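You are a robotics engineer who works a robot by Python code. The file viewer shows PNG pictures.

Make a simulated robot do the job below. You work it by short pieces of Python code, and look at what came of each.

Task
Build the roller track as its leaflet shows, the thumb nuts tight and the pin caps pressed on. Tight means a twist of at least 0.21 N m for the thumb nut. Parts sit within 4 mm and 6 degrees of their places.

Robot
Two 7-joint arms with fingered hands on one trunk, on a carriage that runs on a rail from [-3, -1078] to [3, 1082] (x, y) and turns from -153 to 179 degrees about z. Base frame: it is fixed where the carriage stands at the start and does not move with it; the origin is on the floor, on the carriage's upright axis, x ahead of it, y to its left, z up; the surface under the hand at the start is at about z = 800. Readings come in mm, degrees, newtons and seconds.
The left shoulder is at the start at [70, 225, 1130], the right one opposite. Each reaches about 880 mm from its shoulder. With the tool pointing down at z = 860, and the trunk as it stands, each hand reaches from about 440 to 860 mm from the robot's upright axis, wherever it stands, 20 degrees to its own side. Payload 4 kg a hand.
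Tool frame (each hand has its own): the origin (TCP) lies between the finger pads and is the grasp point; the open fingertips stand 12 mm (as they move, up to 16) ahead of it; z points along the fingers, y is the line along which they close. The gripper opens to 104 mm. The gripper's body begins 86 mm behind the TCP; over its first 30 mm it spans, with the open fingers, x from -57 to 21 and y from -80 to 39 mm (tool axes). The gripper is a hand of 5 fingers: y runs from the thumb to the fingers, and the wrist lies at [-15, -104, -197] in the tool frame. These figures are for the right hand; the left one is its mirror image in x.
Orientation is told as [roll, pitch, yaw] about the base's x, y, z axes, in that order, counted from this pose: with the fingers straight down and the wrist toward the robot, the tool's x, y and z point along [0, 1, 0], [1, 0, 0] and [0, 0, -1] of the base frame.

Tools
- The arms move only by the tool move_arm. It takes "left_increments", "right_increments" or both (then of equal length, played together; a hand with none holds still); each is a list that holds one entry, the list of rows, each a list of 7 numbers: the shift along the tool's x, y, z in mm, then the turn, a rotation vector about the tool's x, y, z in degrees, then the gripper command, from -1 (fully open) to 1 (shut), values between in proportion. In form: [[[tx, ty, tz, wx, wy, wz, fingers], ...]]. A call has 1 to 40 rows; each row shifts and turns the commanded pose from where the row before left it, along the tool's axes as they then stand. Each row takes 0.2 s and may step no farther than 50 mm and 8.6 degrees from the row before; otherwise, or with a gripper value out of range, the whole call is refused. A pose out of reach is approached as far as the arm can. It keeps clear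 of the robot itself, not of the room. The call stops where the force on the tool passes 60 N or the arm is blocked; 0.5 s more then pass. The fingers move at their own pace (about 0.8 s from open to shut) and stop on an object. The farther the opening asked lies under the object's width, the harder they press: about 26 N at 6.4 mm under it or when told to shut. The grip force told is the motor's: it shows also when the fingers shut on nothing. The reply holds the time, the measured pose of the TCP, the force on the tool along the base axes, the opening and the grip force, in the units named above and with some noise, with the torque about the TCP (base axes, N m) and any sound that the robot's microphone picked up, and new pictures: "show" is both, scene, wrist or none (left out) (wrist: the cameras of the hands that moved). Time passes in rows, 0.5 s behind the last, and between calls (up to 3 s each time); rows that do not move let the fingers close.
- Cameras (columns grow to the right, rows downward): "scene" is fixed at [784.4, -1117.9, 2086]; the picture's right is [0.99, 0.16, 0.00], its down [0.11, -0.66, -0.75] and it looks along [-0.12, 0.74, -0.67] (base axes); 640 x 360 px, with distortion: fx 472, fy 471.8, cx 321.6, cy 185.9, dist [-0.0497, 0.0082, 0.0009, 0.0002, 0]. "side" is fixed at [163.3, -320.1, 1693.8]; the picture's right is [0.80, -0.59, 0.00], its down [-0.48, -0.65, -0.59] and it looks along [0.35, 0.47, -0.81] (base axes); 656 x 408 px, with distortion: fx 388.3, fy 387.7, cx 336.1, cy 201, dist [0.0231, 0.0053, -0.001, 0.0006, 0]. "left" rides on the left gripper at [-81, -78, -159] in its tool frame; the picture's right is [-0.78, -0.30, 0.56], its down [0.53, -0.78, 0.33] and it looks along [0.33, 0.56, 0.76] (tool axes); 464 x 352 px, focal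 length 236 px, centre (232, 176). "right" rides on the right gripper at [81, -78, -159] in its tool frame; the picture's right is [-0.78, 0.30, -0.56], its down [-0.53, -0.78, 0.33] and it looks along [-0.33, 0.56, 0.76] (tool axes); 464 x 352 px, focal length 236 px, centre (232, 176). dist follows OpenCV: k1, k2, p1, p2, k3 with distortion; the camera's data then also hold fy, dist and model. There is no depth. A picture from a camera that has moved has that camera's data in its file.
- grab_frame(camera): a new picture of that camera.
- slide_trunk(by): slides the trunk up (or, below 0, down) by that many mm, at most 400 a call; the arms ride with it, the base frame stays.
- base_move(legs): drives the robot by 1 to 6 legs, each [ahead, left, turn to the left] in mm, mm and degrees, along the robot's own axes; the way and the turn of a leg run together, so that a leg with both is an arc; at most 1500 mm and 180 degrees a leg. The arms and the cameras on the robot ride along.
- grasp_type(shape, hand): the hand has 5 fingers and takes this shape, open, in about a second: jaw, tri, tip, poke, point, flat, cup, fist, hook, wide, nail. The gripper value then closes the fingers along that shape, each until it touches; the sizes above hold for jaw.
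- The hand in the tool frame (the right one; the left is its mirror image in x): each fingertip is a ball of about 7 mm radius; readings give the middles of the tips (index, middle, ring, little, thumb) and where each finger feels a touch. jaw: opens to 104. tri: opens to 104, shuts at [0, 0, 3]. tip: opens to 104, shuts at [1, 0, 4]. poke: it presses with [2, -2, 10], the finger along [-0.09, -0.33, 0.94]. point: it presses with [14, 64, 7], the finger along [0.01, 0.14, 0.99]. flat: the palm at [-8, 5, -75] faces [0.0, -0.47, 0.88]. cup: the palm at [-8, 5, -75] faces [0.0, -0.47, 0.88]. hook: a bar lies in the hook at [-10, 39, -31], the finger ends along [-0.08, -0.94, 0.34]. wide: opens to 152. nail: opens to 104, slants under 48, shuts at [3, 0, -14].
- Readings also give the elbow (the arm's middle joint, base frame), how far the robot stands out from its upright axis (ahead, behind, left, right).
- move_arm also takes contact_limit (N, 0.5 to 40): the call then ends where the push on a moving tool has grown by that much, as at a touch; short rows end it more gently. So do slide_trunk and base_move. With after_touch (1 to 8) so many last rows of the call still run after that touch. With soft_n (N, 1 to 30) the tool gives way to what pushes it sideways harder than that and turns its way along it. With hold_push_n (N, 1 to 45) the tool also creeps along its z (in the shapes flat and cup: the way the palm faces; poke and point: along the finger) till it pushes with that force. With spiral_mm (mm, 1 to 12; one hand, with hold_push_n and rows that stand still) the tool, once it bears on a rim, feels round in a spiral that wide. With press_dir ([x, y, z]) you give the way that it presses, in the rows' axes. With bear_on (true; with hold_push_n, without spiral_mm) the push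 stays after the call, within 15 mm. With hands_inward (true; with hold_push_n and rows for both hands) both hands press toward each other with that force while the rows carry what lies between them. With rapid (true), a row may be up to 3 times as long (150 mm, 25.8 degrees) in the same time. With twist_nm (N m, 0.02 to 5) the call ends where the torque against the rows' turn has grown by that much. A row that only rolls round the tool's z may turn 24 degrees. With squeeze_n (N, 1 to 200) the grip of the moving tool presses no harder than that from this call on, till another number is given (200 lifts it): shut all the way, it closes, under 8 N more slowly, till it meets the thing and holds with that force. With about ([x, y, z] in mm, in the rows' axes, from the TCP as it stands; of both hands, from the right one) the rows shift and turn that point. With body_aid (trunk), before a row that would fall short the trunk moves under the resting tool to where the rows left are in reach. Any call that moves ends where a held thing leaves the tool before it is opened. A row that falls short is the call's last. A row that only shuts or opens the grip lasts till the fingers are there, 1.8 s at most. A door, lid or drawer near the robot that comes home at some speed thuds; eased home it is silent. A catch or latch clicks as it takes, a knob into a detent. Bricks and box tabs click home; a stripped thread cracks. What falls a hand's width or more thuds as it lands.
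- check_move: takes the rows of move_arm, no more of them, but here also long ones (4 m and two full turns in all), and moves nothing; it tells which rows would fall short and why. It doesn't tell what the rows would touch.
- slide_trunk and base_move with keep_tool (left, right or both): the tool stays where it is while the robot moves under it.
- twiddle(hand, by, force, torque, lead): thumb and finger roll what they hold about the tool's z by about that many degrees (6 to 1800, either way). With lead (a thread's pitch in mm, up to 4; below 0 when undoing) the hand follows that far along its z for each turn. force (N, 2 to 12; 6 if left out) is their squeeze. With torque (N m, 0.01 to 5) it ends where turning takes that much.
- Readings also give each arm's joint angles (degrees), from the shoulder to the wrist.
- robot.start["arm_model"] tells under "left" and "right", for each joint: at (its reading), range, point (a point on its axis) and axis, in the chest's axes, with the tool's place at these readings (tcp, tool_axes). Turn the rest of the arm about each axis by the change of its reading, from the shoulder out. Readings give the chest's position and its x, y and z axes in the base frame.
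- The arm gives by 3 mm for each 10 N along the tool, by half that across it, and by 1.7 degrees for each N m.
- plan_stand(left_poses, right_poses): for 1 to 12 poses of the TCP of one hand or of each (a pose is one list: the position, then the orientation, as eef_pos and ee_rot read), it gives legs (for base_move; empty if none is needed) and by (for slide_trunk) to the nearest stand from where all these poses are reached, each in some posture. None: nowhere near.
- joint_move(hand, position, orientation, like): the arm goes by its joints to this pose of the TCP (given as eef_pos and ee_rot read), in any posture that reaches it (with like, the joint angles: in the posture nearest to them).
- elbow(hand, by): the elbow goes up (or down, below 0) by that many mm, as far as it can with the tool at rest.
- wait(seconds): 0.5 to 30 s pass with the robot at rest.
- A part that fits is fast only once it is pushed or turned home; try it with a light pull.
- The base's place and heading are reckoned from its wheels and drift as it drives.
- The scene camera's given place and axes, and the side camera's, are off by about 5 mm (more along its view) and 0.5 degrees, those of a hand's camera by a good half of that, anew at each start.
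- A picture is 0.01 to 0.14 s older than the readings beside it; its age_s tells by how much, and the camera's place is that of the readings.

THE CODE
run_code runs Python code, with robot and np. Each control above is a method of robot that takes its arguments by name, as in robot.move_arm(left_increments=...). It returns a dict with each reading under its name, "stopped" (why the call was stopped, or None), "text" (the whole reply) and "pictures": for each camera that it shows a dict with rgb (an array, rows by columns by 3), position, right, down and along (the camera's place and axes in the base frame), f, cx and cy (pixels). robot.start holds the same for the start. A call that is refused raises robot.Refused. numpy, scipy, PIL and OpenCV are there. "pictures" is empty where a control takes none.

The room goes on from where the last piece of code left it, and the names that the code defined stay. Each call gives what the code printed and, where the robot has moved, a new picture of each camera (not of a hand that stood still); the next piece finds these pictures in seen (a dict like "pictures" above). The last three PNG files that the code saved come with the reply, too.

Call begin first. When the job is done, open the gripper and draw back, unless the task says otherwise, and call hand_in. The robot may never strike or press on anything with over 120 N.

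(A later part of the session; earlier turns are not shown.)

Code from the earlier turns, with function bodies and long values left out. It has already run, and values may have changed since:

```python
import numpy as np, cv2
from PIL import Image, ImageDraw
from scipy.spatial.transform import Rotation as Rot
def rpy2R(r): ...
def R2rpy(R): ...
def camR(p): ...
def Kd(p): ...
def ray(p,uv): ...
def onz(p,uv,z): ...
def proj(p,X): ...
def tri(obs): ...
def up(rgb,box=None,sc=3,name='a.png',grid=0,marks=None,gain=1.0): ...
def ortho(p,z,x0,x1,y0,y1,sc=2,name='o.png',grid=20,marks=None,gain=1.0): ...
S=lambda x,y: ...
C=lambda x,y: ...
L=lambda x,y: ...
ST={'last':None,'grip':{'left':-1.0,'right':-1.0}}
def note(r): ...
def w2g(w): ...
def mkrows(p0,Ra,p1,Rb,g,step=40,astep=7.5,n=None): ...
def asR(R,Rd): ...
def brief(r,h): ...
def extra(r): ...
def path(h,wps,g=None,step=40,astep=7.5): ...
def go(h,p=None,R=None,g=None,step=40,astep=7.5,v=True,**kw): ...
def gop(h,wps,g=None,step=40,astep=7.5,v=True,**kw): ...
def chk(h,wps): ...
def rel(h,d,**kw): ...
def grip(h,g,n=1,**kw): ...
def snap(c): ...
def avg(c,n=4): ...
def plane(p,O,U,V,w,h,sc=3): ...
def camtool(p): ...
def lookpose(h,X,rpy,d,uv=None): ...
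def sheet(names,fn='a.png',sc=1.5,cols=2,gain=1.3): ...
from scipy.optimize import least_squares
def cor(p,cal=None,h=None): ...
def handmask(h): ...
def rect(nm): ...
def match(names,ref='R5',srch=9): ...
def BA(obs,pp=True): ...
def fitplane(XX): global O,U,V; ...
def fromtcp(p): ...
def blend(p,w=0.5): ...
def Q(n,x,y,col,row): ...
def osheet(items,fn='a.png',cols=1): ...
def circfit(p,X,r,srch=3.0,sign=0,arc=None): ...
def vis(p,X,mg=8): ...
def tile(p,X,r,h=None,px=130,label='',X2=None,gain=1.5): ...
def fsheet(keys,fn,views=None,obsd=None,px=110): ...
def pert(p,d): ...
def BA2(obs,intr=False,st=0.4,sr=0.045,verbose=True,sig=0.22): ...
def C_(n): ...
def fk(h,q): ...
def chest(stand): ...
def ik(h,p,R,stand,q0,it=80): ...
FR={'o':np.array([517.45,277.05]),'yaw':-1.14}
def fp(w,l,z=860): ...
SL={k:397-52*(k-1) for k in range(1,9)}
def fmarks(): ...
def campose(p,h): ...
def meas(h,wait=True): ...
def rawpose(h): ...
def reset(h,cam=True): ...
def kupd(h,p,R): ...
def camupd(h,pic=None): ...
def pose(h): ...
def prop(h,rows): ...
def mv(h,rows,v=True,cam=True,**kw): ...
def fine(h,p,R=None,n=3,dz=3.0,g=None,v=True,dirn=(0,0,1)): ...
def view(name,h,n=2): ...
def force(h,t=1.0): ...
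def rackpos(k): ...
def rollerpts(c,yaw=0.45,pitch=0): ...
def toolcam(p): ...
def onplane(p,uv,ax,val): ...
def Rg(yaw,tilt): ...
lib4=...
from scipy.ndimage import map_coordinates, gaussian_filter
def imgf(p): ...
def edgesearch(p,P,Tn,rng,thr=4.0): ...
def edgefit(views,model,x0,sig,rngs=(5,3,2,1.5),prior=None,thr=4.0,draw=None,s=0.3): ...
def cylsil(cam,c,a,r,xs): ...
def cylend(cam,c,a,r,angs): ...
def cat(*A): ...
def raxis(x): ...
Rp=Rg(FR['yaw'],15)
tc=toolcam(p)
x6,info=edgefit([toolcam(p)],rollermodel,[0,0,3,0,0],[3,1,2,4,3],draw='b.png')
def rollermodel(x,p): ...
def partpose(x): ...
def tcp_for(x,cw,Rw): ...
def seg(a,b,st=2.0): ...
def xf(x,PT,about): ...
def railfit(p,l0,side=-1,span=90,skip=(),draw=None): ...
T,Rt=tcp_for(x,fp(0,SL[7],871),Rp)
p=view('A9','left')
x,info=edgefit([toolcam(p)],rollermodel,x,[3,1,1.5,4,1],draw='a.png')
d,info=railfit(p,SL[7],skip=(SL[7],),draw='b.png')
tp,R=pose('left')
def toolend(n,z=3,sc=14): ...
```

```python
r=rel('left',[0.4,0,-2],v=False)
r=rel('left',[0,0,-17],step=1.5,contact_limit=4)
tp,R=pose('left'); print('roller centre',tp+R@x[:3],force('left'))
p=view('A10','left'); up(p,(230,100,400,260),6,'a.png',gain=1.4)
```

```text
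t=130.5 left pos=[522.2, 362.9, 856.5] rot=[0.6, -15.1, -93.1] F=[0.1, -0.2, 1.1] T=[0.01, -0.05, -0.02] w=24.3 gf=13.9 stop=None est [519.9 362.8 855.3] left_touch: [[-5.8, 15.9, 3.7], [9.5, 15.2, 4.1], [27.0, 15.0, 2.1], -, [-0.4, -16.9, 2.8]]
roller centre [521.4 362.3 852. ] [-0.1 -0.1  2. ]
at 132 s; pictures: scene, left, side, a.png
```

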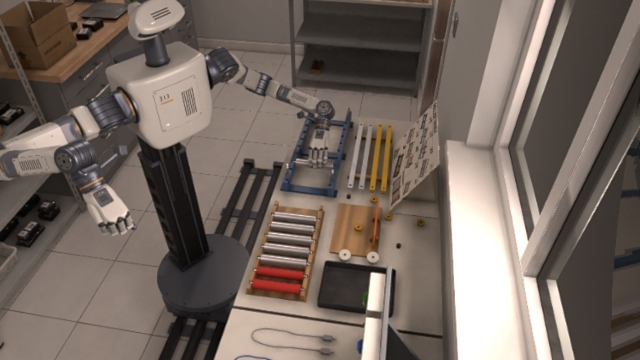

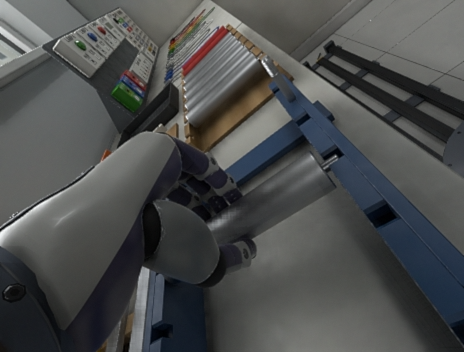

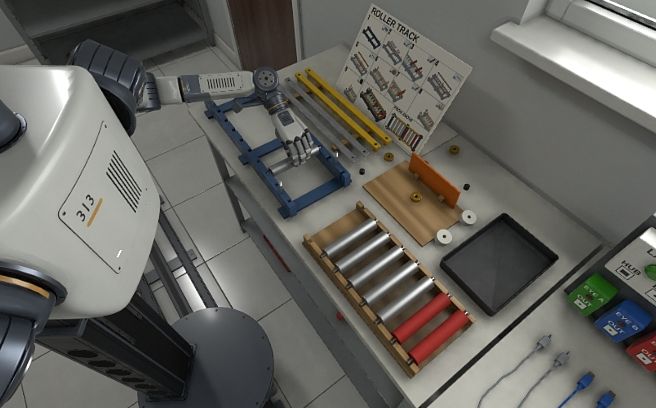

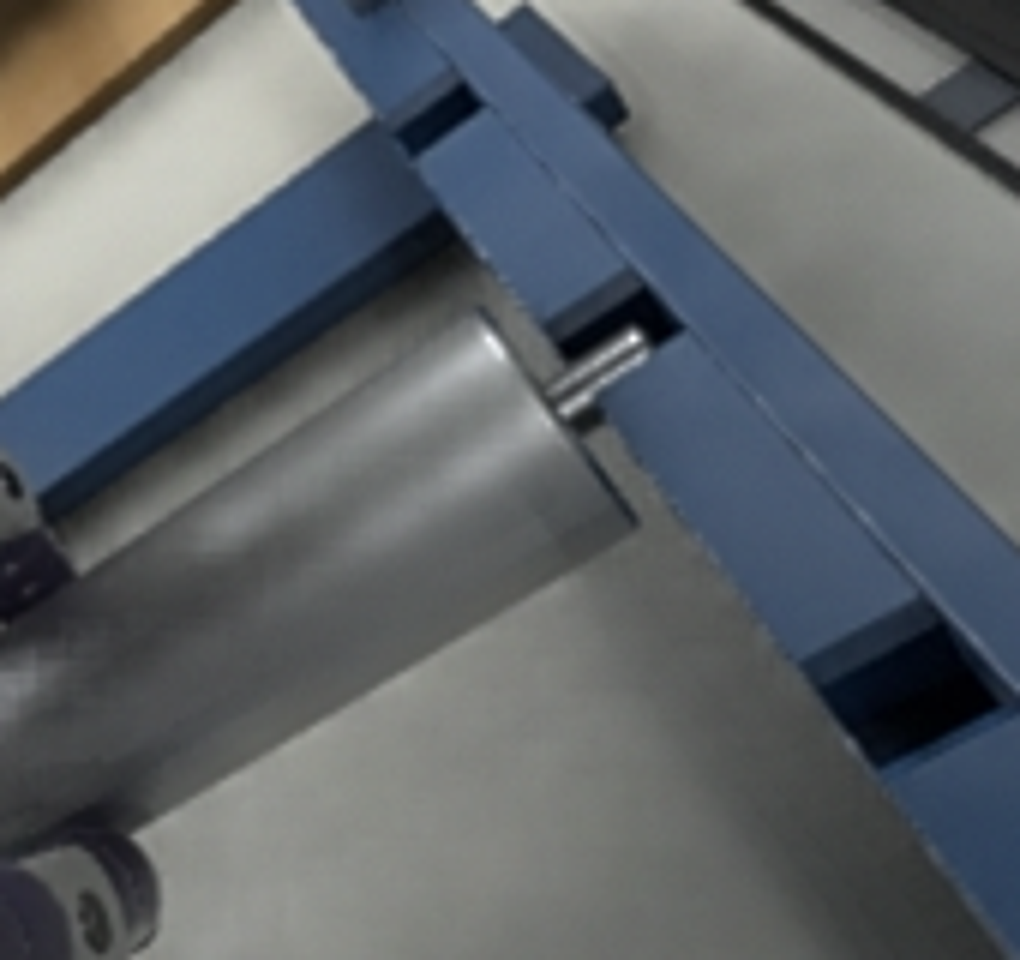

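```python
r=rel('left',[0,0,0.8],v=False)
r=grip('left',w2g(39))
r=rel('left',[0,0,30],step=6,contact_limit=5)
r=rel('left',[0,30,60])
p=view('A11','left'); up(p,(150,40,420,320),4,'a.png',gain=1.4,marks=proj(p,rollerpts(fp(0,SL[7],853.5),FR['yaw'])))
up(snap('side'),(220,110,380,230),7,'b.png',gain=1.2)
```

```text
t=133.4 left pos=[521.6, 363.7, 855.9] rot=[0.4, -15.1, -93.0] F=[0.7, 0.4, 0.1] T=[0.02, 0.02, 0.0] w=38.1 gf=0.0 stop=None est [520.3 362.9 856.2] left_mean force: [0.12, -0.34, 1.03] | right_mean force: [0.03, 0.0, 0.27]
t=135.0 left pos=[520.1, 362.5, 886.1] rot=[0.4, -15.1, -93.0] F=[-0.1, 0.1, 0.3] T=[-0.04, -0.03, -0.02] w=37.8 gf=0.1 stop=None est [520.2 362.8 886.3] 
t=135.9 left pos=[521.0, 392.8, 946.5] rot=[0.5, -15.1, -93.0] F=[0.4, -0.2, 0.4] T=[0.0, -0.01, -0.01] w=37.8 gf=0.2 stop=None est [520.7 392.9 946.4]
at 136 s; pictures: scene, left, side, a.png, b.png
```

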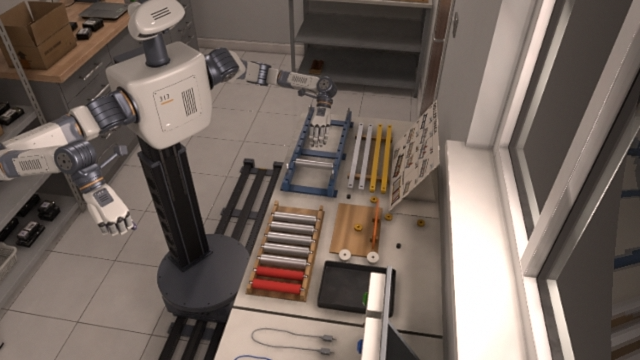

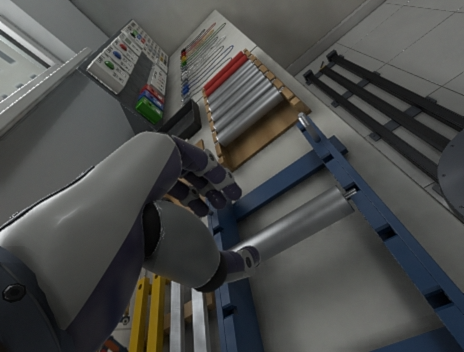

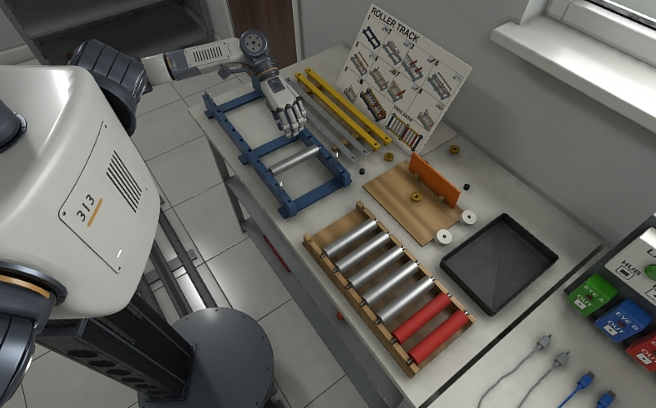

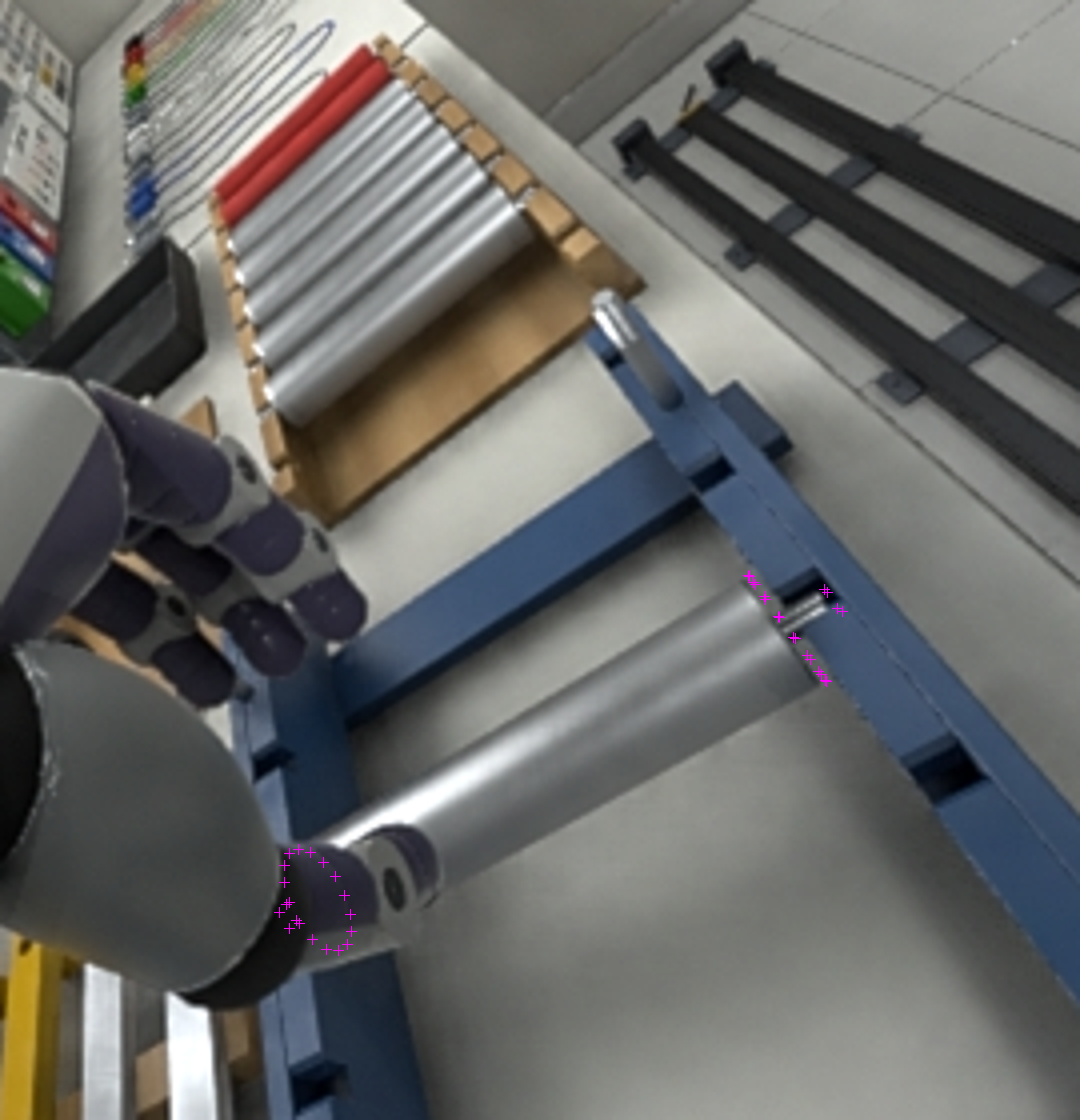

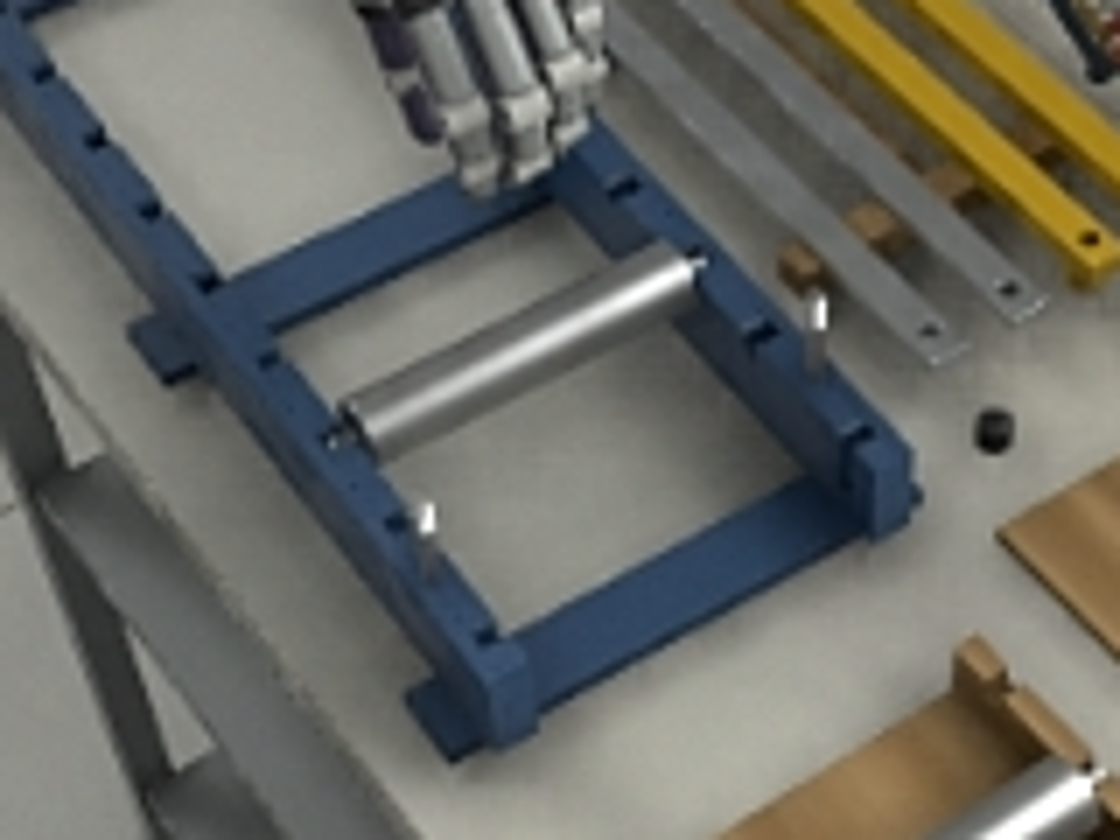

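```python
def rollermodel(x,p):
    c=x[:3];a=raxis(x);cam=p['position']
    return cat(cylsil(cam,c,a,16,np.arange(-74,-14,2.5)),cylend(cam,c-77.5*a,a,15.7,np.r_[np.arange(-70,-20,7),np.arange(21,71,7)]),cylsil(cam,c,a,4,np.arange(-88,-80,1.5)),cylend(cam,c-90.5*a,a,3.6,np.arange(-40,41,20)))
def pick_roller(k,tilt=15,dz=2.0,w=39):
    Rk=Rg(0.45,tilt); c=rackpos(k)+[0,0.5,-0.5]; T=c-dz*Rk[:,2]
    p0,_=pose('left')
    r=gop('left',[([p0[0],p0[1],max(p0[2],945)],None),([T[0],T[1],945],Rk)],g=w2g(w),v=False); assert not r['stopped']
    r=fine('left',T+[0,0,22],Rk,n=2)
    r=go('left',T,Rk,step=4,contact_limit=5)
    if r['stopped']: return False
    p=view('B0','left'); x0,info=edgefit([toolcam(p)],rollermodel,[0,0,dz+.7,0,0],[3,1,1.5,1,1]); print('before grip',np.round(x0,2).tolist(),info)
    r=grip('left',1,squeeze_n=14)
    r=rel('left',[0,0,30],step=6); f=force('left'); print('weight',f)
    if r['stopped'] or f[2]>-1.2: return False
    r=rel('left',[0,0,945-pose('left')[0][2]],v=False); return True
def hover_roller(sl,tilt=15,z0=3.2):
    global xh
    Rp=Rg(FR['yaw'],tilt)
    r=go('left',fp(0,SL[sl],945),Rp); assert not r['stopped'] and 'out of reach' not in r['text']
    p=view('B1','left'); xh,info=edgefit([toolcam(p)],rollermodel,[0.5,-.3,z0,-1.5,0],[3,1,1.2,4,1]); print('in hand',np.round(xh,2).tolist(),info)
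    assert info['inl']>45
    T,Rt=tcp_for(xh,fp(0,SL[sl],871),Rp); r=fine('left',T,Rt,n=2,dz=6)
    p=view('B2','left'); x2,info=edgefit([toolcam(p)],rollermodel,xh,[1,1,1,2,.7],draw='a.png'); print('in hand',np.round(x2,2).tolist(),info)
    xh=(xh+x2)/2 if np.abs(x2-xh).max()<1.2 else x2
    d,info=railfit(p,SL[sl],skip=tuple(l for l in SL.values() if l<=SL[sl]),draw='b.png'); print('rail',np.round(d,2).tolist(),info)
    tp,R=pose('left'); e=tp+R@xh[:3]-fp(0,SL[sl],871)-d[:3]; print('error',e,'yaw',np.degrees(np.arctan2(*(R@raxis(xh))[1::-1]))-FR['yaw'])
    return e
def seat_roller(e,w=39,zend=852.0):
    assert np.abs(e[:2]).max()<3
    r=rel('left',[-e[0],-e[1],-2],v=False)
    z=871+e[2]-2; z0=pose('left')[0][2]
    r=rel('left',[0,0,zend-z],step=1.5,contact_limit=4.5)
    zc=z+pose('left')[0][2]-z0; f=force('left'); print('centre z',round(zc,1),'F',f,'T',ST['last']['left_ft_torque'])
    view('B3','left'); up(C_('B3'),(150,80,420,300),4,'c.png',gain=1.4)
    if zc>855.5: print('NOT SEATED'); return False
    if f[2]>0.5: r=rel('left',[0,0,0.8],v=False)
    r=grip('left',w2g(w),v=False)
    r=rel('left',[0,0,30],step=6,contact_limit=5)
    if r['stopped']: return False
    r=rel('left',[0,0,945-pose('left')[0][2]],v=False); return True
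if pick_roller(1): e=hover_roller(6)
```

```text
fine left est [499.9  72.1 856.7] [-0.02, -14.95, -89.53] F [0.4, 0.1, -0.6] w 37.8
t=142.7 left pos=[497.8, 72.4, 833.7] rot=[-0.1, -14.9, -89.6] F=[0.5, 0.1, -0.1] T=[-0.02, 0.01, 0.0] w=37.8 gf=0.0 stop=None est [498.8  72.2 834.4] 
before grip [0.62, 1.02, 2.78, -0.04, -0.61] {'n': 76, 'inl': 61, 'med': 0.12, 'sd': [0.21, 0.38, 0.75, 0.37, 0.69]}
t=144.5 left pos=[497.8, 72.6, 833.7] rot=[0.0, -14.9, -89.7] F=[0.7, 0.0, 0.8] T=[0.01, -0.03, -0.1] w=26.6 gf=14.2 stop=None est [498.8  72.2 834.4] left_mean force: [0.03, -0.5, 0.68] | left_touch: [[-5.2, 16.2, 3.9], [11.5, 15.9, 2.8], [27.7, 15.6, 1.2], -, [0.3, -15.3, 2.7]] | right_mean force: [-0.09, -0.22, -0.01]
t=146.0 left pos=[499.4, 72.8, 864.7] rot=[0.0, -14.9, -89.6] F=[-0.6, -0.4, -1.6] T=[0.04, -0.01, 0.02] w=26.1 gf=14.4 stop=None est [499.   72.3 864.5] left_touch: [[-6.0, 15.8, 3.9], [11.3, 16.1, 3.7], [27.0, 14.5, 1.6], -, [0.2, -14.6, 3.2]]
weight [-0.  -0.4 -2. ]
t=150.3 left pos=[522.8, 416.1, 944.6] rot=[-0.1, -15.5, -90.9] F=[0.3, 0.5, -2.1] T=[0.02, -0.02, -0.01] w=24.9 gf=14.0 stop=None est [522.2 415.  945. ] left_touch: [[-6.4, 15.7, 3.2], [11.2, 15.4, 4.1], [28.3, 14.5, 1.7], -, [-0.3, -15.5, 2.6]]
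in hand [0.28, -0.62, 3.48, -1.59, -0.5] {'n': 64, 'inl': 51, 'med': 0.17, 'sd': [0.21, 0.52, 0.85, 0.46, 0.76]}
fine left est [520.  414.1 874. ] [-0.04, -14.9, -92.8] F [-0.1, -0.9, -1.9] w 24.8
in hand [1.15, -0.27, 3.62, -1.23, -0.64] {'n': 80, 'inl': 70, 'med': 0.09, 'sd': [0.16, 0.33, 0.65, 0.33, 0.57]}
rail [0.62, 0.96, 0.03, -0.07] {'n': 97, 'inl': 78, 'med': 0.19, 'sd': [0.07, 0.18, 0.29, 0.06]}
error [-0.1 -1.4 -0.6] yaw -0.15470654373996884
at 154 s; pictures: scene, left, side, a.png, b.png
```

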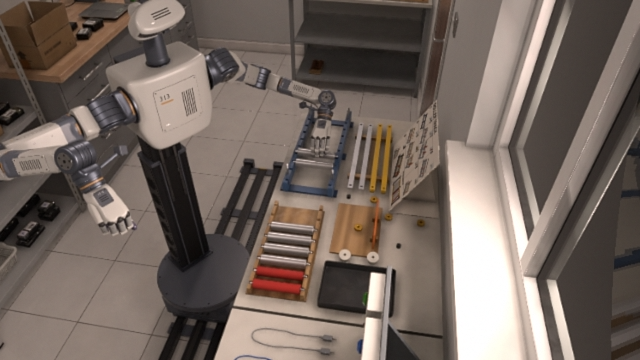

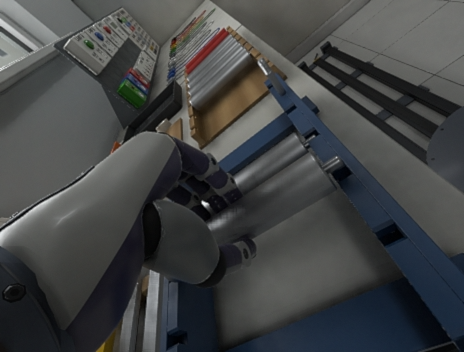

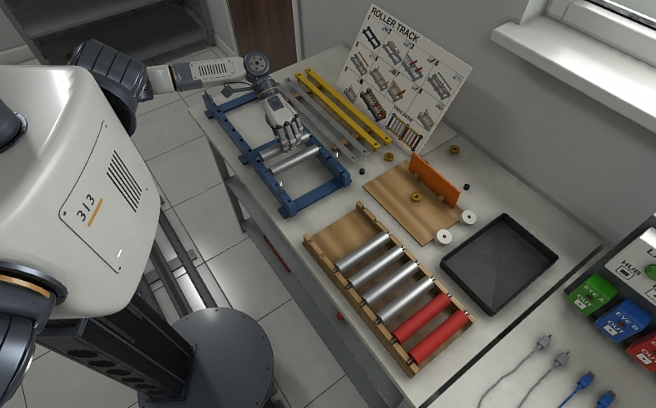

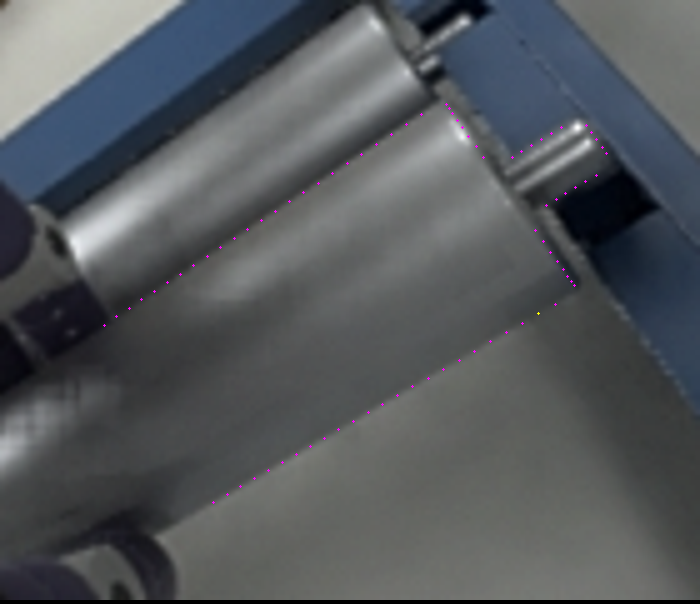

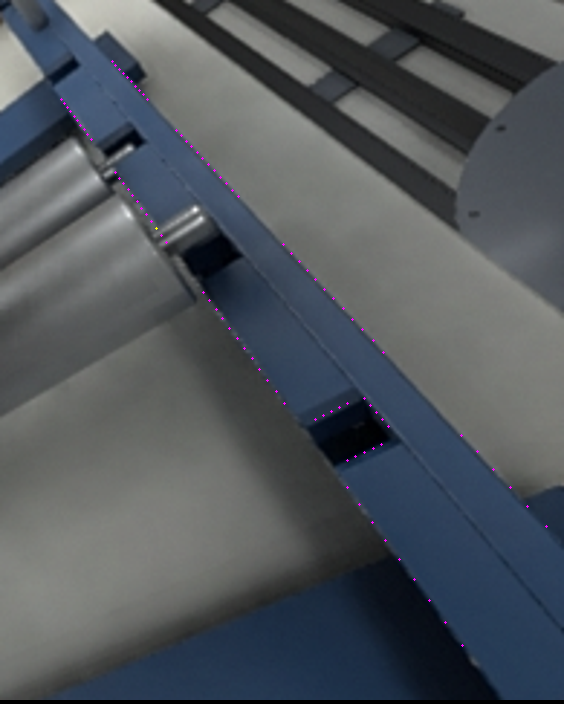

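```python
e[1]*=0.6
ok=seat_roller(e); print(ok)
up(snap('side'),(220,110,380,230),7,'b.png',gain=1.2)
```

```text
t=157.2 left pos=[520.1, 415.4, 857.2] rot=[0.1, -14.8, -92.9] F=[-0.3, 1.0, -0.8] T=[0.0, -0.02, 0.01] w=24.6 gf=14.3 stop=stopped in row 11 (left hand): the force on the tool changed by as much as was asked; the commanded pose now lies on the row's line, as far along as the tool got est [520.4 415.5 857.5] left_touch: [[-5.9, 16.1, 4.2], [9.7, 15.9, 4.3], [28.3, 15.6, 1.7], -, [0.7, -15.9, 3.2]] | stopped in row 11 (left hand): the force on the tool changed by as much as was asked; the commanded pose now lies on the row's line, as far along as the tool got
centre z 853.7 F [-0.1  0.7  0.5] T [-0.02, 0.02, 0.01]
t=161.8 left pos=[520.9, 413.3, 887.6] rot=[0.1, -14.8, -93.0] F=[-0.3, -0.3, 0.6] T=[0.05, 0.0, 0.01] w=37.3 gf=0.1 stop=None est [520.7 414.4 887.7] 
True
at 163 s; pictures: scene, left, side, c.png, b.png
```

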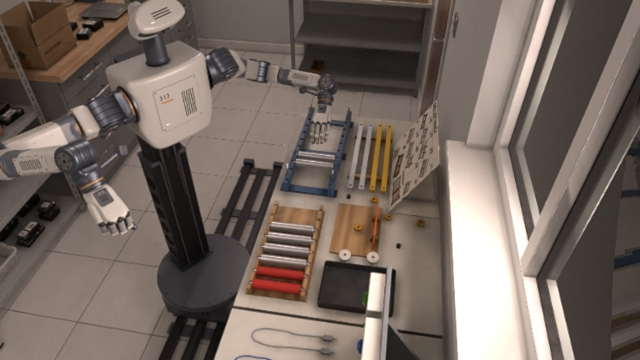

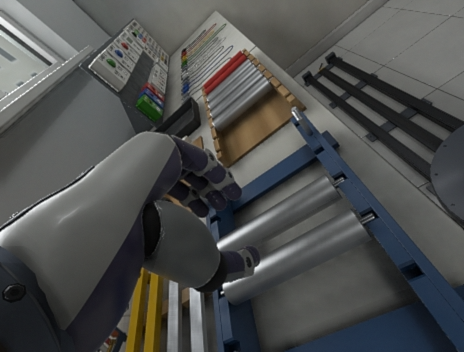

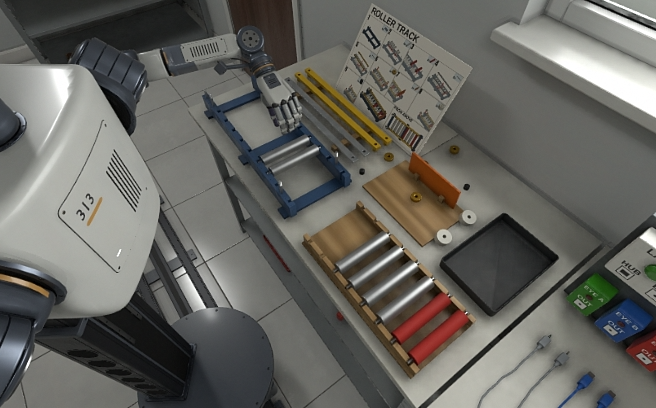

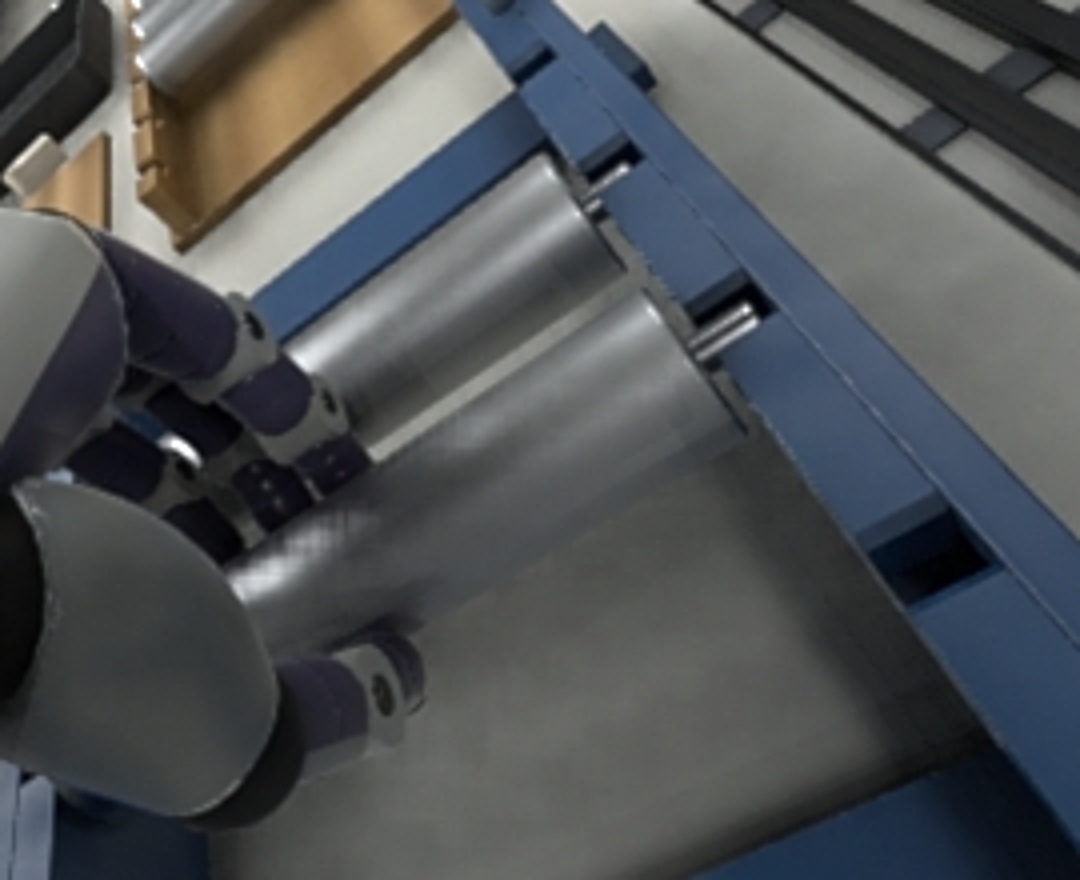

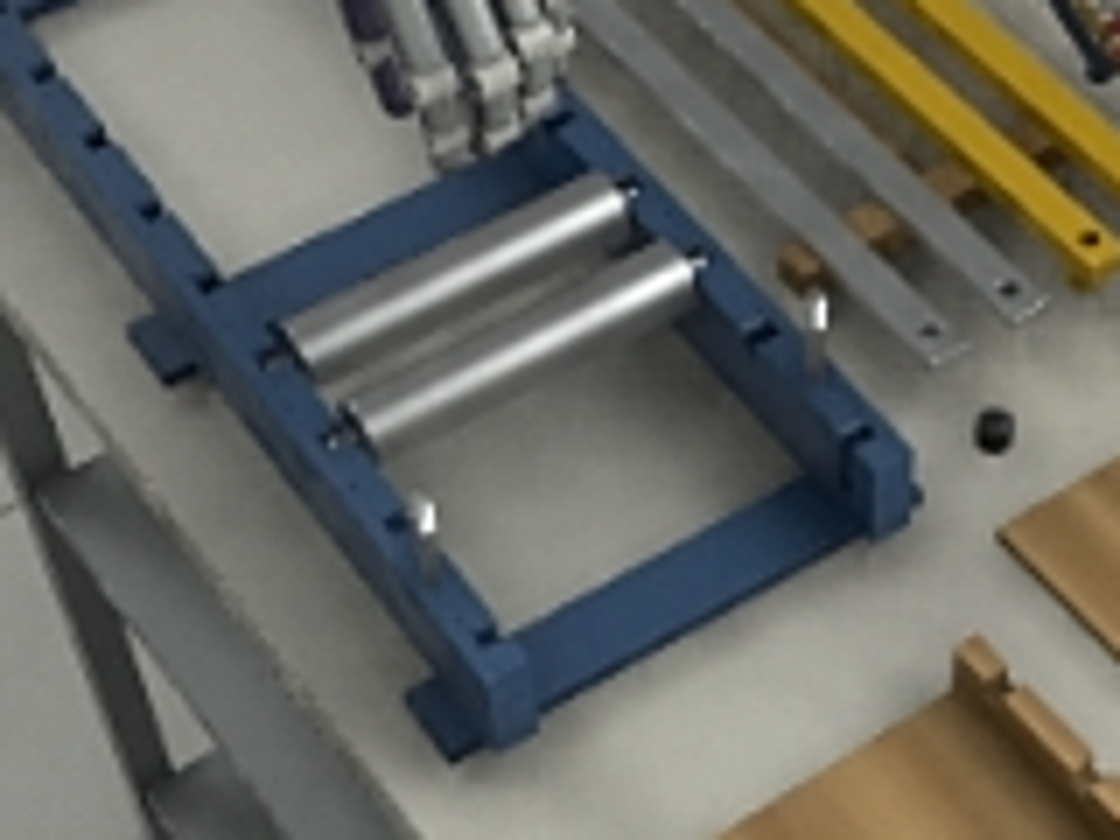

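```python
def do_roller(k,sl,tilt=15):
    if not pick_roller(k,tilt): print('PICK FAILED'); return False
    e=hover_roller(sl,tilt); e[1]*=0.6
    ok=seat_roller(e); print('seated',ok)
    up(snap('side'),(190,60,380,230),6,'b.png',gain=1.2); return ok
do_roller(2,4)
```

```text
fine left est [499.5  20.  856.5] [-0.03, -14.92, -89.67] F [-1.1, 0.0, 0.7] w 37.3
t=169.3 left pos=[498.9, 19.6, 833.8] rot=[0.0, -14.9, -89.2] F=[0.4, 0.1, 1.0] T=[0.01, -0.03, -0.01] w=37.3 gf=0.2 stop=None est [499.4  19.7 834.2] 
before grip [0.06, -1.19, 2.23, 0.45, 0.03] {'n': 73, 'inl': 66, 'med': 0.12, 'sd': [0.23, 0.38, 0.76, 0.39, 0.73]}
t=171.1 left pos=[498.9, 19.5, 833.8] rot=[0.1, -14.9, -89.4] F=[1.1, -1.1, 0.7] T=[0.03, -0.02, -0.1] w=25.9 gf=14.3 stop=None est [499.3  19.6 834.3] left_mean force: [-0.15, -0.45, 0.15] | left_touch: [[-6.0, 15.9, 3.6], [10.5, 16.0, 3.7], [27.9, 14.5, 1.2], -, [-0.7, -16.8, 3.1]] | right_mean force: [-0.12, -0.12, -0.2]
t=172.5 left pos=[498.6, 20.4, 864.5] rot=[-0.1, -15.0, -89.3] F=[-0.2, -0.2, -1.9] T=[0.0, 0.01, 0.02] w=26.3 gf=14.0 stop=None est [499.2  19.8 864.1] left_touch: [[-6.0, 16.1, 4.3], [10.2, 14.9, 4.3], [28.3, 15.0, 1.3], -, [-0.4, -16.2, 3.2]]
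weight [ 0.1 -0.  -1.9]
t=177.6 left pos=[522.1, 517.8, 944.4] rot=[0.1, -15.4, -91.1] F=[-0.6, -0.7, -2.3] T=[0.02, 0.04, -0.03] w=25.9 gf=14.0 stop=None est [522.1 518.  944.9] left_touch: [[-5.6, 15.3, 3.7], [11.5, 15.0, 4.0], [28.1, 15.3, -0.3], -, [0.2, -15.9, 2.9]]
in hand [1.51, -0.59, 3.44, -0.57, -0.22] {'n': 62, 'inl': 47, 'med': 0.16, 'sd': [0.24, 0.58, 0.87, 0.5, 0.78]}
fine left est [520.9 518.7 874.4] [-0.11, -15.15, -91.64] F [-0.1, 0.3, -1.4] w 25.8
in hand [1.07, -0.5, 3.84, -1.81, -0.66] {'n': 71, 'inl': 61, 'med': 0.14, 'sd': [0.14, 0.34, 0.77, 0.34, 0.54]}
rail [0.91, -0.07, 0.06, -0.18] {'n': 90, 'inl': 73, 'med': 0.16, 'sd': [0.07, 0.18, 0.29, 0.06]}
error [-1.2  0.2 -0.5] yaw 1.3925097207978192
t=183.9 left pos=[523.1, 518.2, 857.4] rot=[-0.2, -15.3, -91.6] F=[0.6, 0.0, -0.4] T=[0.0, 0.0, -0.04] w=25.4 gf=13.8 stop=None est [522.3 518.6 856.3] left_touch: [[-5.6, 14.8, 4.3], [10.6, 15.0, 4.3], [27.8, 15.0, 0.9], -, [0.4, -17.1, 2.8]]
centre z 852.3 F [ 0.2 -0.2  0.4] T [0.02, 0.01, -0.05]
t=188.0 left pos=[521.7, 517.6, 886.6] rot=[-0.2, -15.2, -91.6] F=[0.3, -0.2, 0.4] T=[0.0, 0.01, 0.01] w=37.5 gf=0.1 stop=None est [522.2 518.2 886.2] 
seated True
at 189 s; pictures: scene, left, side, a.png, c.png, b.png
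```

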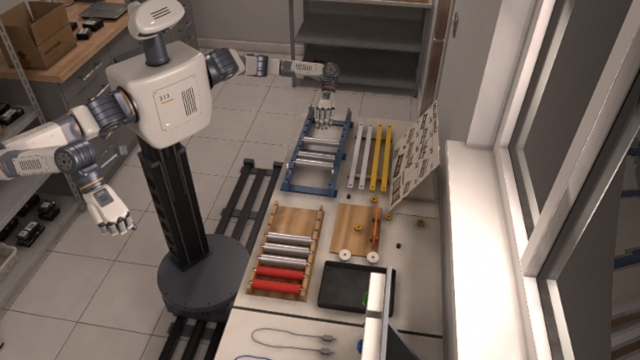

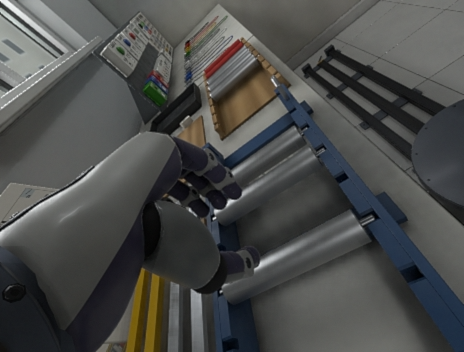

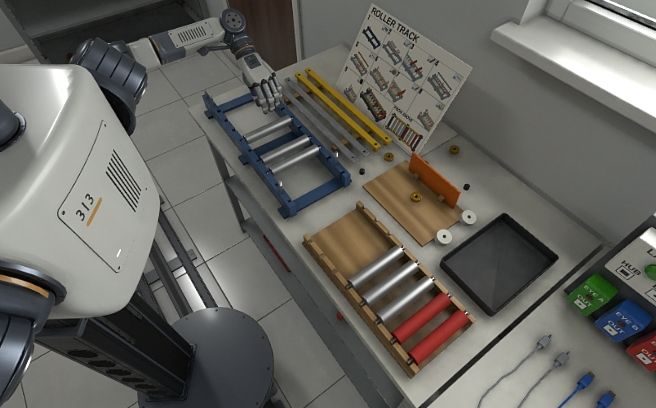

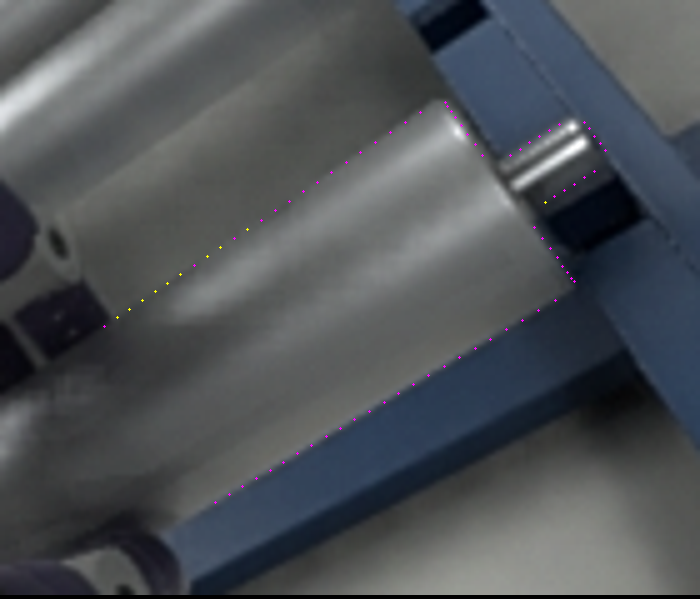

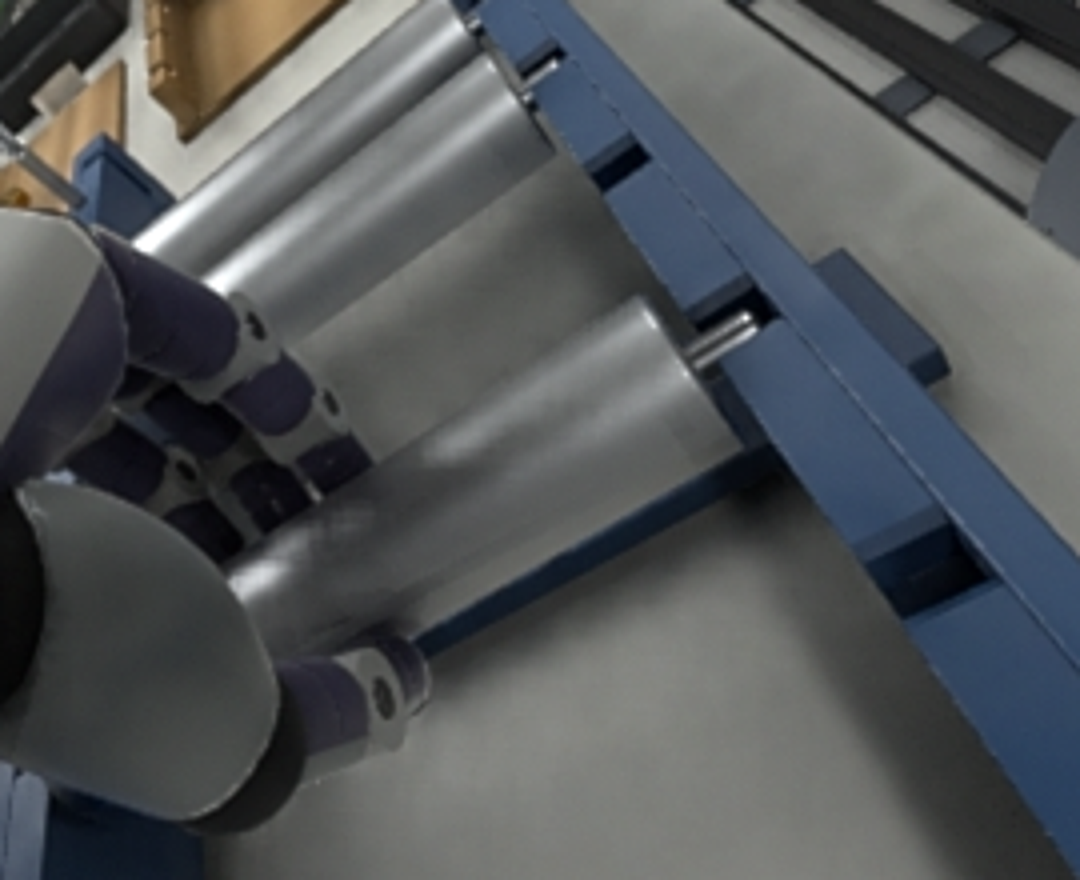

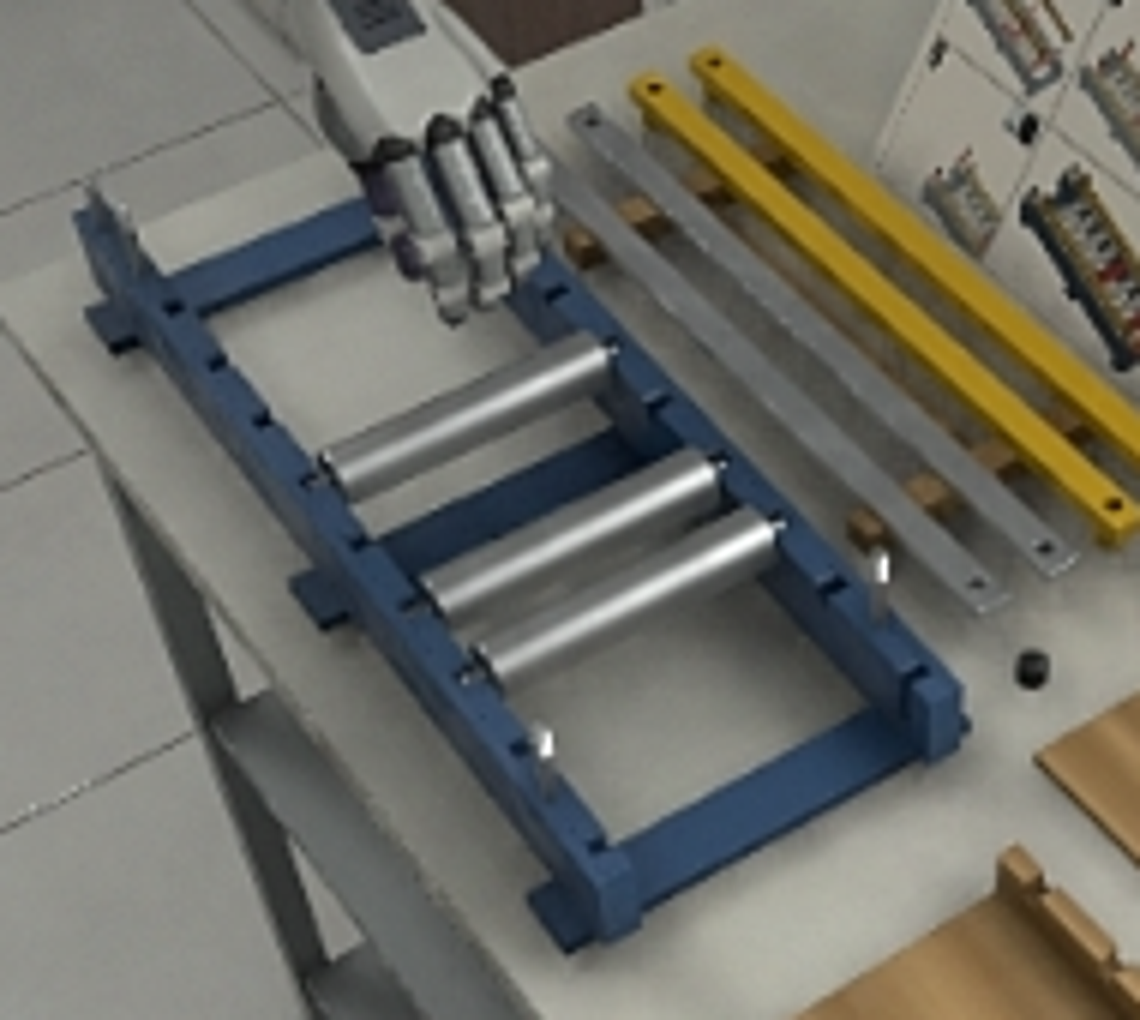

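```python
def hover_roller(sl,tilt=15,z0=3.3,skip=None):
    global xh
    Rp=Rg(FR['yaw'],tilt)
    r=go('left',fp(0,SL[sl],940),Rp); assert not r['stopped'] and 'out of reach' not in r['text']
    p=view('B1','left'); xh,info=edgefit([toolcam(p)],rollermodel,[0.8,-.4,z0,-1.6,-.3],[2,.6,1.0,1,.8]); print('in hand',np.round(xh,2).tolist(),info)
    assert info['inl']>40
    T,Rt=tcp_for(xh,fp(0,SL[sl],871),Rp); r=fine('left',T,Rt,n=2,dz=6)
    for it in range(2):
        p=view('B2','left'); x2,info=edgefit([toolcam(p)],rollermodel,xh,[1,1,1,2,.7],draw='a.png'); print('in hand',np.round(x2,2).tolist(),info)
        xh=(xh+2*x2)/3 if np.abs(x2-xh).max()<1.2 else x2
        tp,R=pose('left'); dy=np.degrees(np.arctan2(*(R@raxis(xh))[1::-1]))-FR['yaw']
        if abs(dy)<0.6 or it: break
        T,Rt=tcp_for(xh,fp(0,SL[sl],871),Rp); r=fine('left',T,Rt,n=1,dz=4)
    d,info=railfit(p,SL[sl],skip=skip or tuple(l for l in SL.values() if l<=SL[sl]),draw='b.png'); print('rail',np.round(d,2).tolist(),info)
    e=tp+R@xh[:3]-fp(0,SL[sl],871)-d[:3]; print('error',e,'yaw',dy)
    return e
do_roller(3,3)
```

```text
fine left est [499.9 -32.2 856.2] [-0.23, -15.04, -89.44] F [0.5, 0.5, -0.2] w 38.0
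t=196.5 left pos=[499.7, -32.6, 833.4] rot=[0.1, -15.0, -89.5] F=[0.8, 0.4, 0.0] T=[-0.02, 0.01, 0.0] w=38.0 gf=0.0 stop=None est [500.  -32.2 834.1] 
before grip [-0.0, -0.81, 2.14, 0.21, -0.09] {'n': 72, 'inl': 66, 'med': 0.09, 'sd': [0.19, 0.38, 0.75, 0.38, 0.72]}
t=198.2 left pos=[499.8, -32.6, 833.3] rot=[0.1, -15.1, -89.6] F=[0.9, 0.4, -0.5] T=[0.03, -0.03, -0.06] w=26.4 gf=14.2 stop=None est [500.  -32.2 834.1] left_mean force: [0.08, -0.65, 0.07] | left_touch: [[-5.7, 14.9, 3.5], [11.9, 14.7, 4.5], [26.9, 15.3, 0.8], -, [0.1, -15.6, 3.2]] | right_mean force: [0.03, 0.11, -0.13]
t=199.6 left pos=[499.9, -31.0, 863.4] rot=[0.1, -15.0, -89.5] F=[0.0, 0.4, -2.1] T=[0.02, -0.01, -0.02] w=26.2 gf=14.6 stop=None est [499.9 -31.8 864. ] left_touch: [[-6.0, 14.9, 4.2], [11.4, 14.9, 3.3], [27.5, 13.4, 1.5], -, [-1.5, -17.0, 3.1]]
weight [ 0.1  0.1 -2.1]
t=205.4 left pos=[522.8, 568.7, 938.6] rot=[0.1, -15.0, -91.3] F=[-0.2, 0.2, -1.4] T=[0.02, 0.0, 0.01] w=25.7 gf=14.1 stop=None est [522.7 569.1 939.4] left_touch: [[-5.6, 15.3, 4.4], [11.6, 14.4, 3.5], [26.9, 14.0, 0.1], -, [1.5, -16.5, 3.1]]
in hand [1.52, -0.68, 3.57, -0.76, -0.35] {'n': 52, 'inl': 39, 'med': 0.22, 'sd': [0.23, 0.49, 0.75, 0.41, 0.7]}
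Traceback (most recent call last):
  File "code47", line 17, in <module>
    do_roller(3,3)
    ~~~~~~~~~^^^^^
  File "code46", line 3, in do_roller
    e=hover_roller(sl,tilt); e[1]*=0.6
  File "code47", line 6, in hover_roller
    assert info['inl']>40
           ^^^^^^^^^^^^^^
AssertionError
at 206 s; pictures: scene, left, side
```

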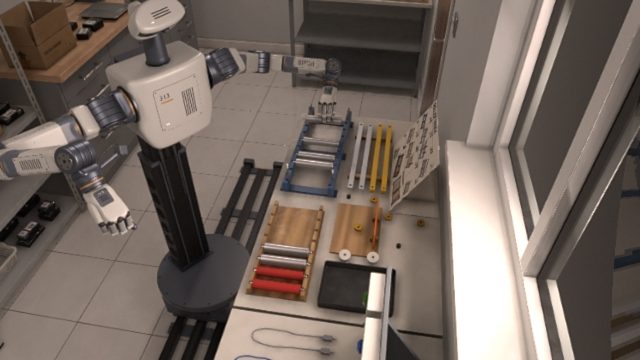

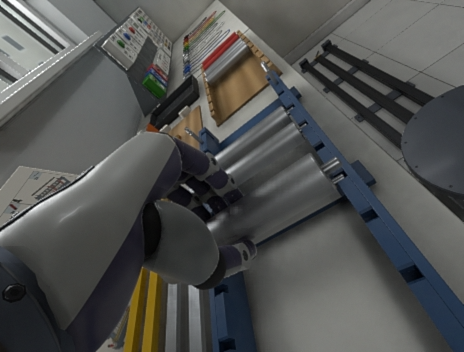

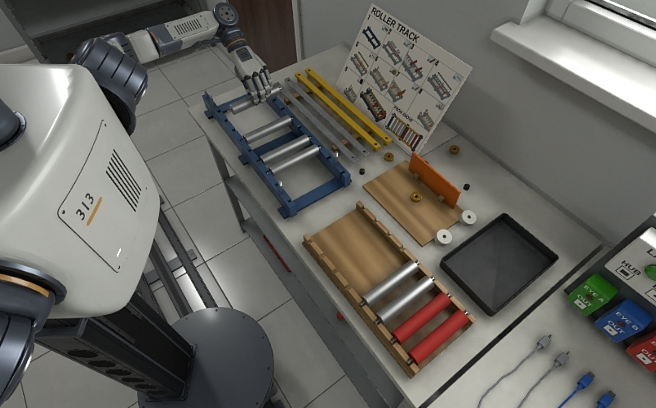

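```python
def hover_roller(sl,tilt=15,z0=3.3,skip=None):
    global xh
    Rp=Rg(FR['yaw'],tilt)
    r=go('left',fp(0,70,940),Rp,v=False); assert not r['stopped'] and 'out of reach' not in r['text']
    p=view('B1','left'); xh,info=edgefit([toolcam(p)],rollermodel,[0.8,-.4,z0,-1.6,-.3],[2,.6,1.0,1.5,.8]); print('in hand',np.round(xh,2).tolist(),info)
    assert info['inl']>45
    T,Rt=tcp_for(xh,fp(0,SL[sl],871),Rp)
    r=go('left',[T[0],T[1],935],Rt,v=False); assert not r['stopped'] and 'out of reach' not in r['text']
    r=fine('left',T,Rt,n=2,dz=6)
    for it in range(2):
        p=view('B2','left'); x2,info=edgefit([toolcam(p)],rollermodel,xh,[1,.5,.7,1,.5],draw='a.png'); print('in hand',np.round(x2,2).tolist(),info)
        xh=(xh+x2)/2 if np.abs(x2-xh).max()<1.2 else x2
        tp,R=pose('left'); dy=np.degrees(np.arctan2(*(R@raxis(xh))[1::-1]))-FR['yaw']
        if abs(dy)<0.6 or it: break
        T,Rt=tcp_for(xh,fp(0,SL[sl],871),Rp); r=fine('left',T,Rt,n=1,dz=4)
    d,info=railfit(p,SL[sl],skip=skip or tuple(l for l in SL.values() if l<=SL[sl]),draw='b.png'); print('rail',np.round(d,2).tolist(),info)
    e=tp+R@xh[:3]-fp(0,SL[sl],871)-d[:3]; print('error',e,'yaw',dy)
    return e
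e=hover_roller(3); e[1]*=0.6; print(seat_roller(e)); up(snap('side'),(190,60,380,230),6,'b.png',gain=1.2)
```

```text
in hand [0.86, -0.6, 4.08, -1.65, -0.86] {'n': 63, 'inl': 49, 'med': 0.08, 'sd': [0.17, 0.43, 0.66, 0.38, 0.63]}
fine left est [522.3 570.3 875.3] [-0.47, -15.06, -92.93] F [0.3, -0.3, -2.1] w 25.0
in hand [1.84, -0.54, 3.74, -1.43, -0.81] {'n': 78, 'inl': 67, 'med': 0.12, 'sd': [0.16, 0.27, 0.5, 0.3, 0.43]}
rail [0.32, 0.83, 0.04, -0.01] {'n': 94, 'inl': 76, 'med': 0.28, 'sd': [0.08, 0.18, 0.29, 0.07]}
error [ 0.  -1.1  0.3] yaw -0.21208805931420627
t=215.4 left pos=[523.4, 571.5, 856.7] rot=[-0.4, -15.1, -93.1] F=[0.3, 0.0, 1.2] T=[0.0, -0.07, -0.01] w=24.9 gf=14.5 stop=None est [522.5 571.  856.2] left_touch: [[-6.4, 15.8, 4.4], [9.7, 15.1, 4.1], [27.3, 14.9, 1.2], -, [0.9, -16.3, 3.1]]
centre z 852.1 F [-0.1  0.4  1.3] T [0.01, -0.03, -0.03]
t=220.3 left pos=[521.3, 570.0, 886.5] rot=[-0.4, -15.1, -93.0] F=[-0.2, 0.8, 0.3] T=[0.01, 0.0, -0.03] w=37.5 gf=0.0 stop=None est [522.3 570.6 886.8] 
True
at 221 s; pictures: scene, left, side, a.png, c.png, b.png
```

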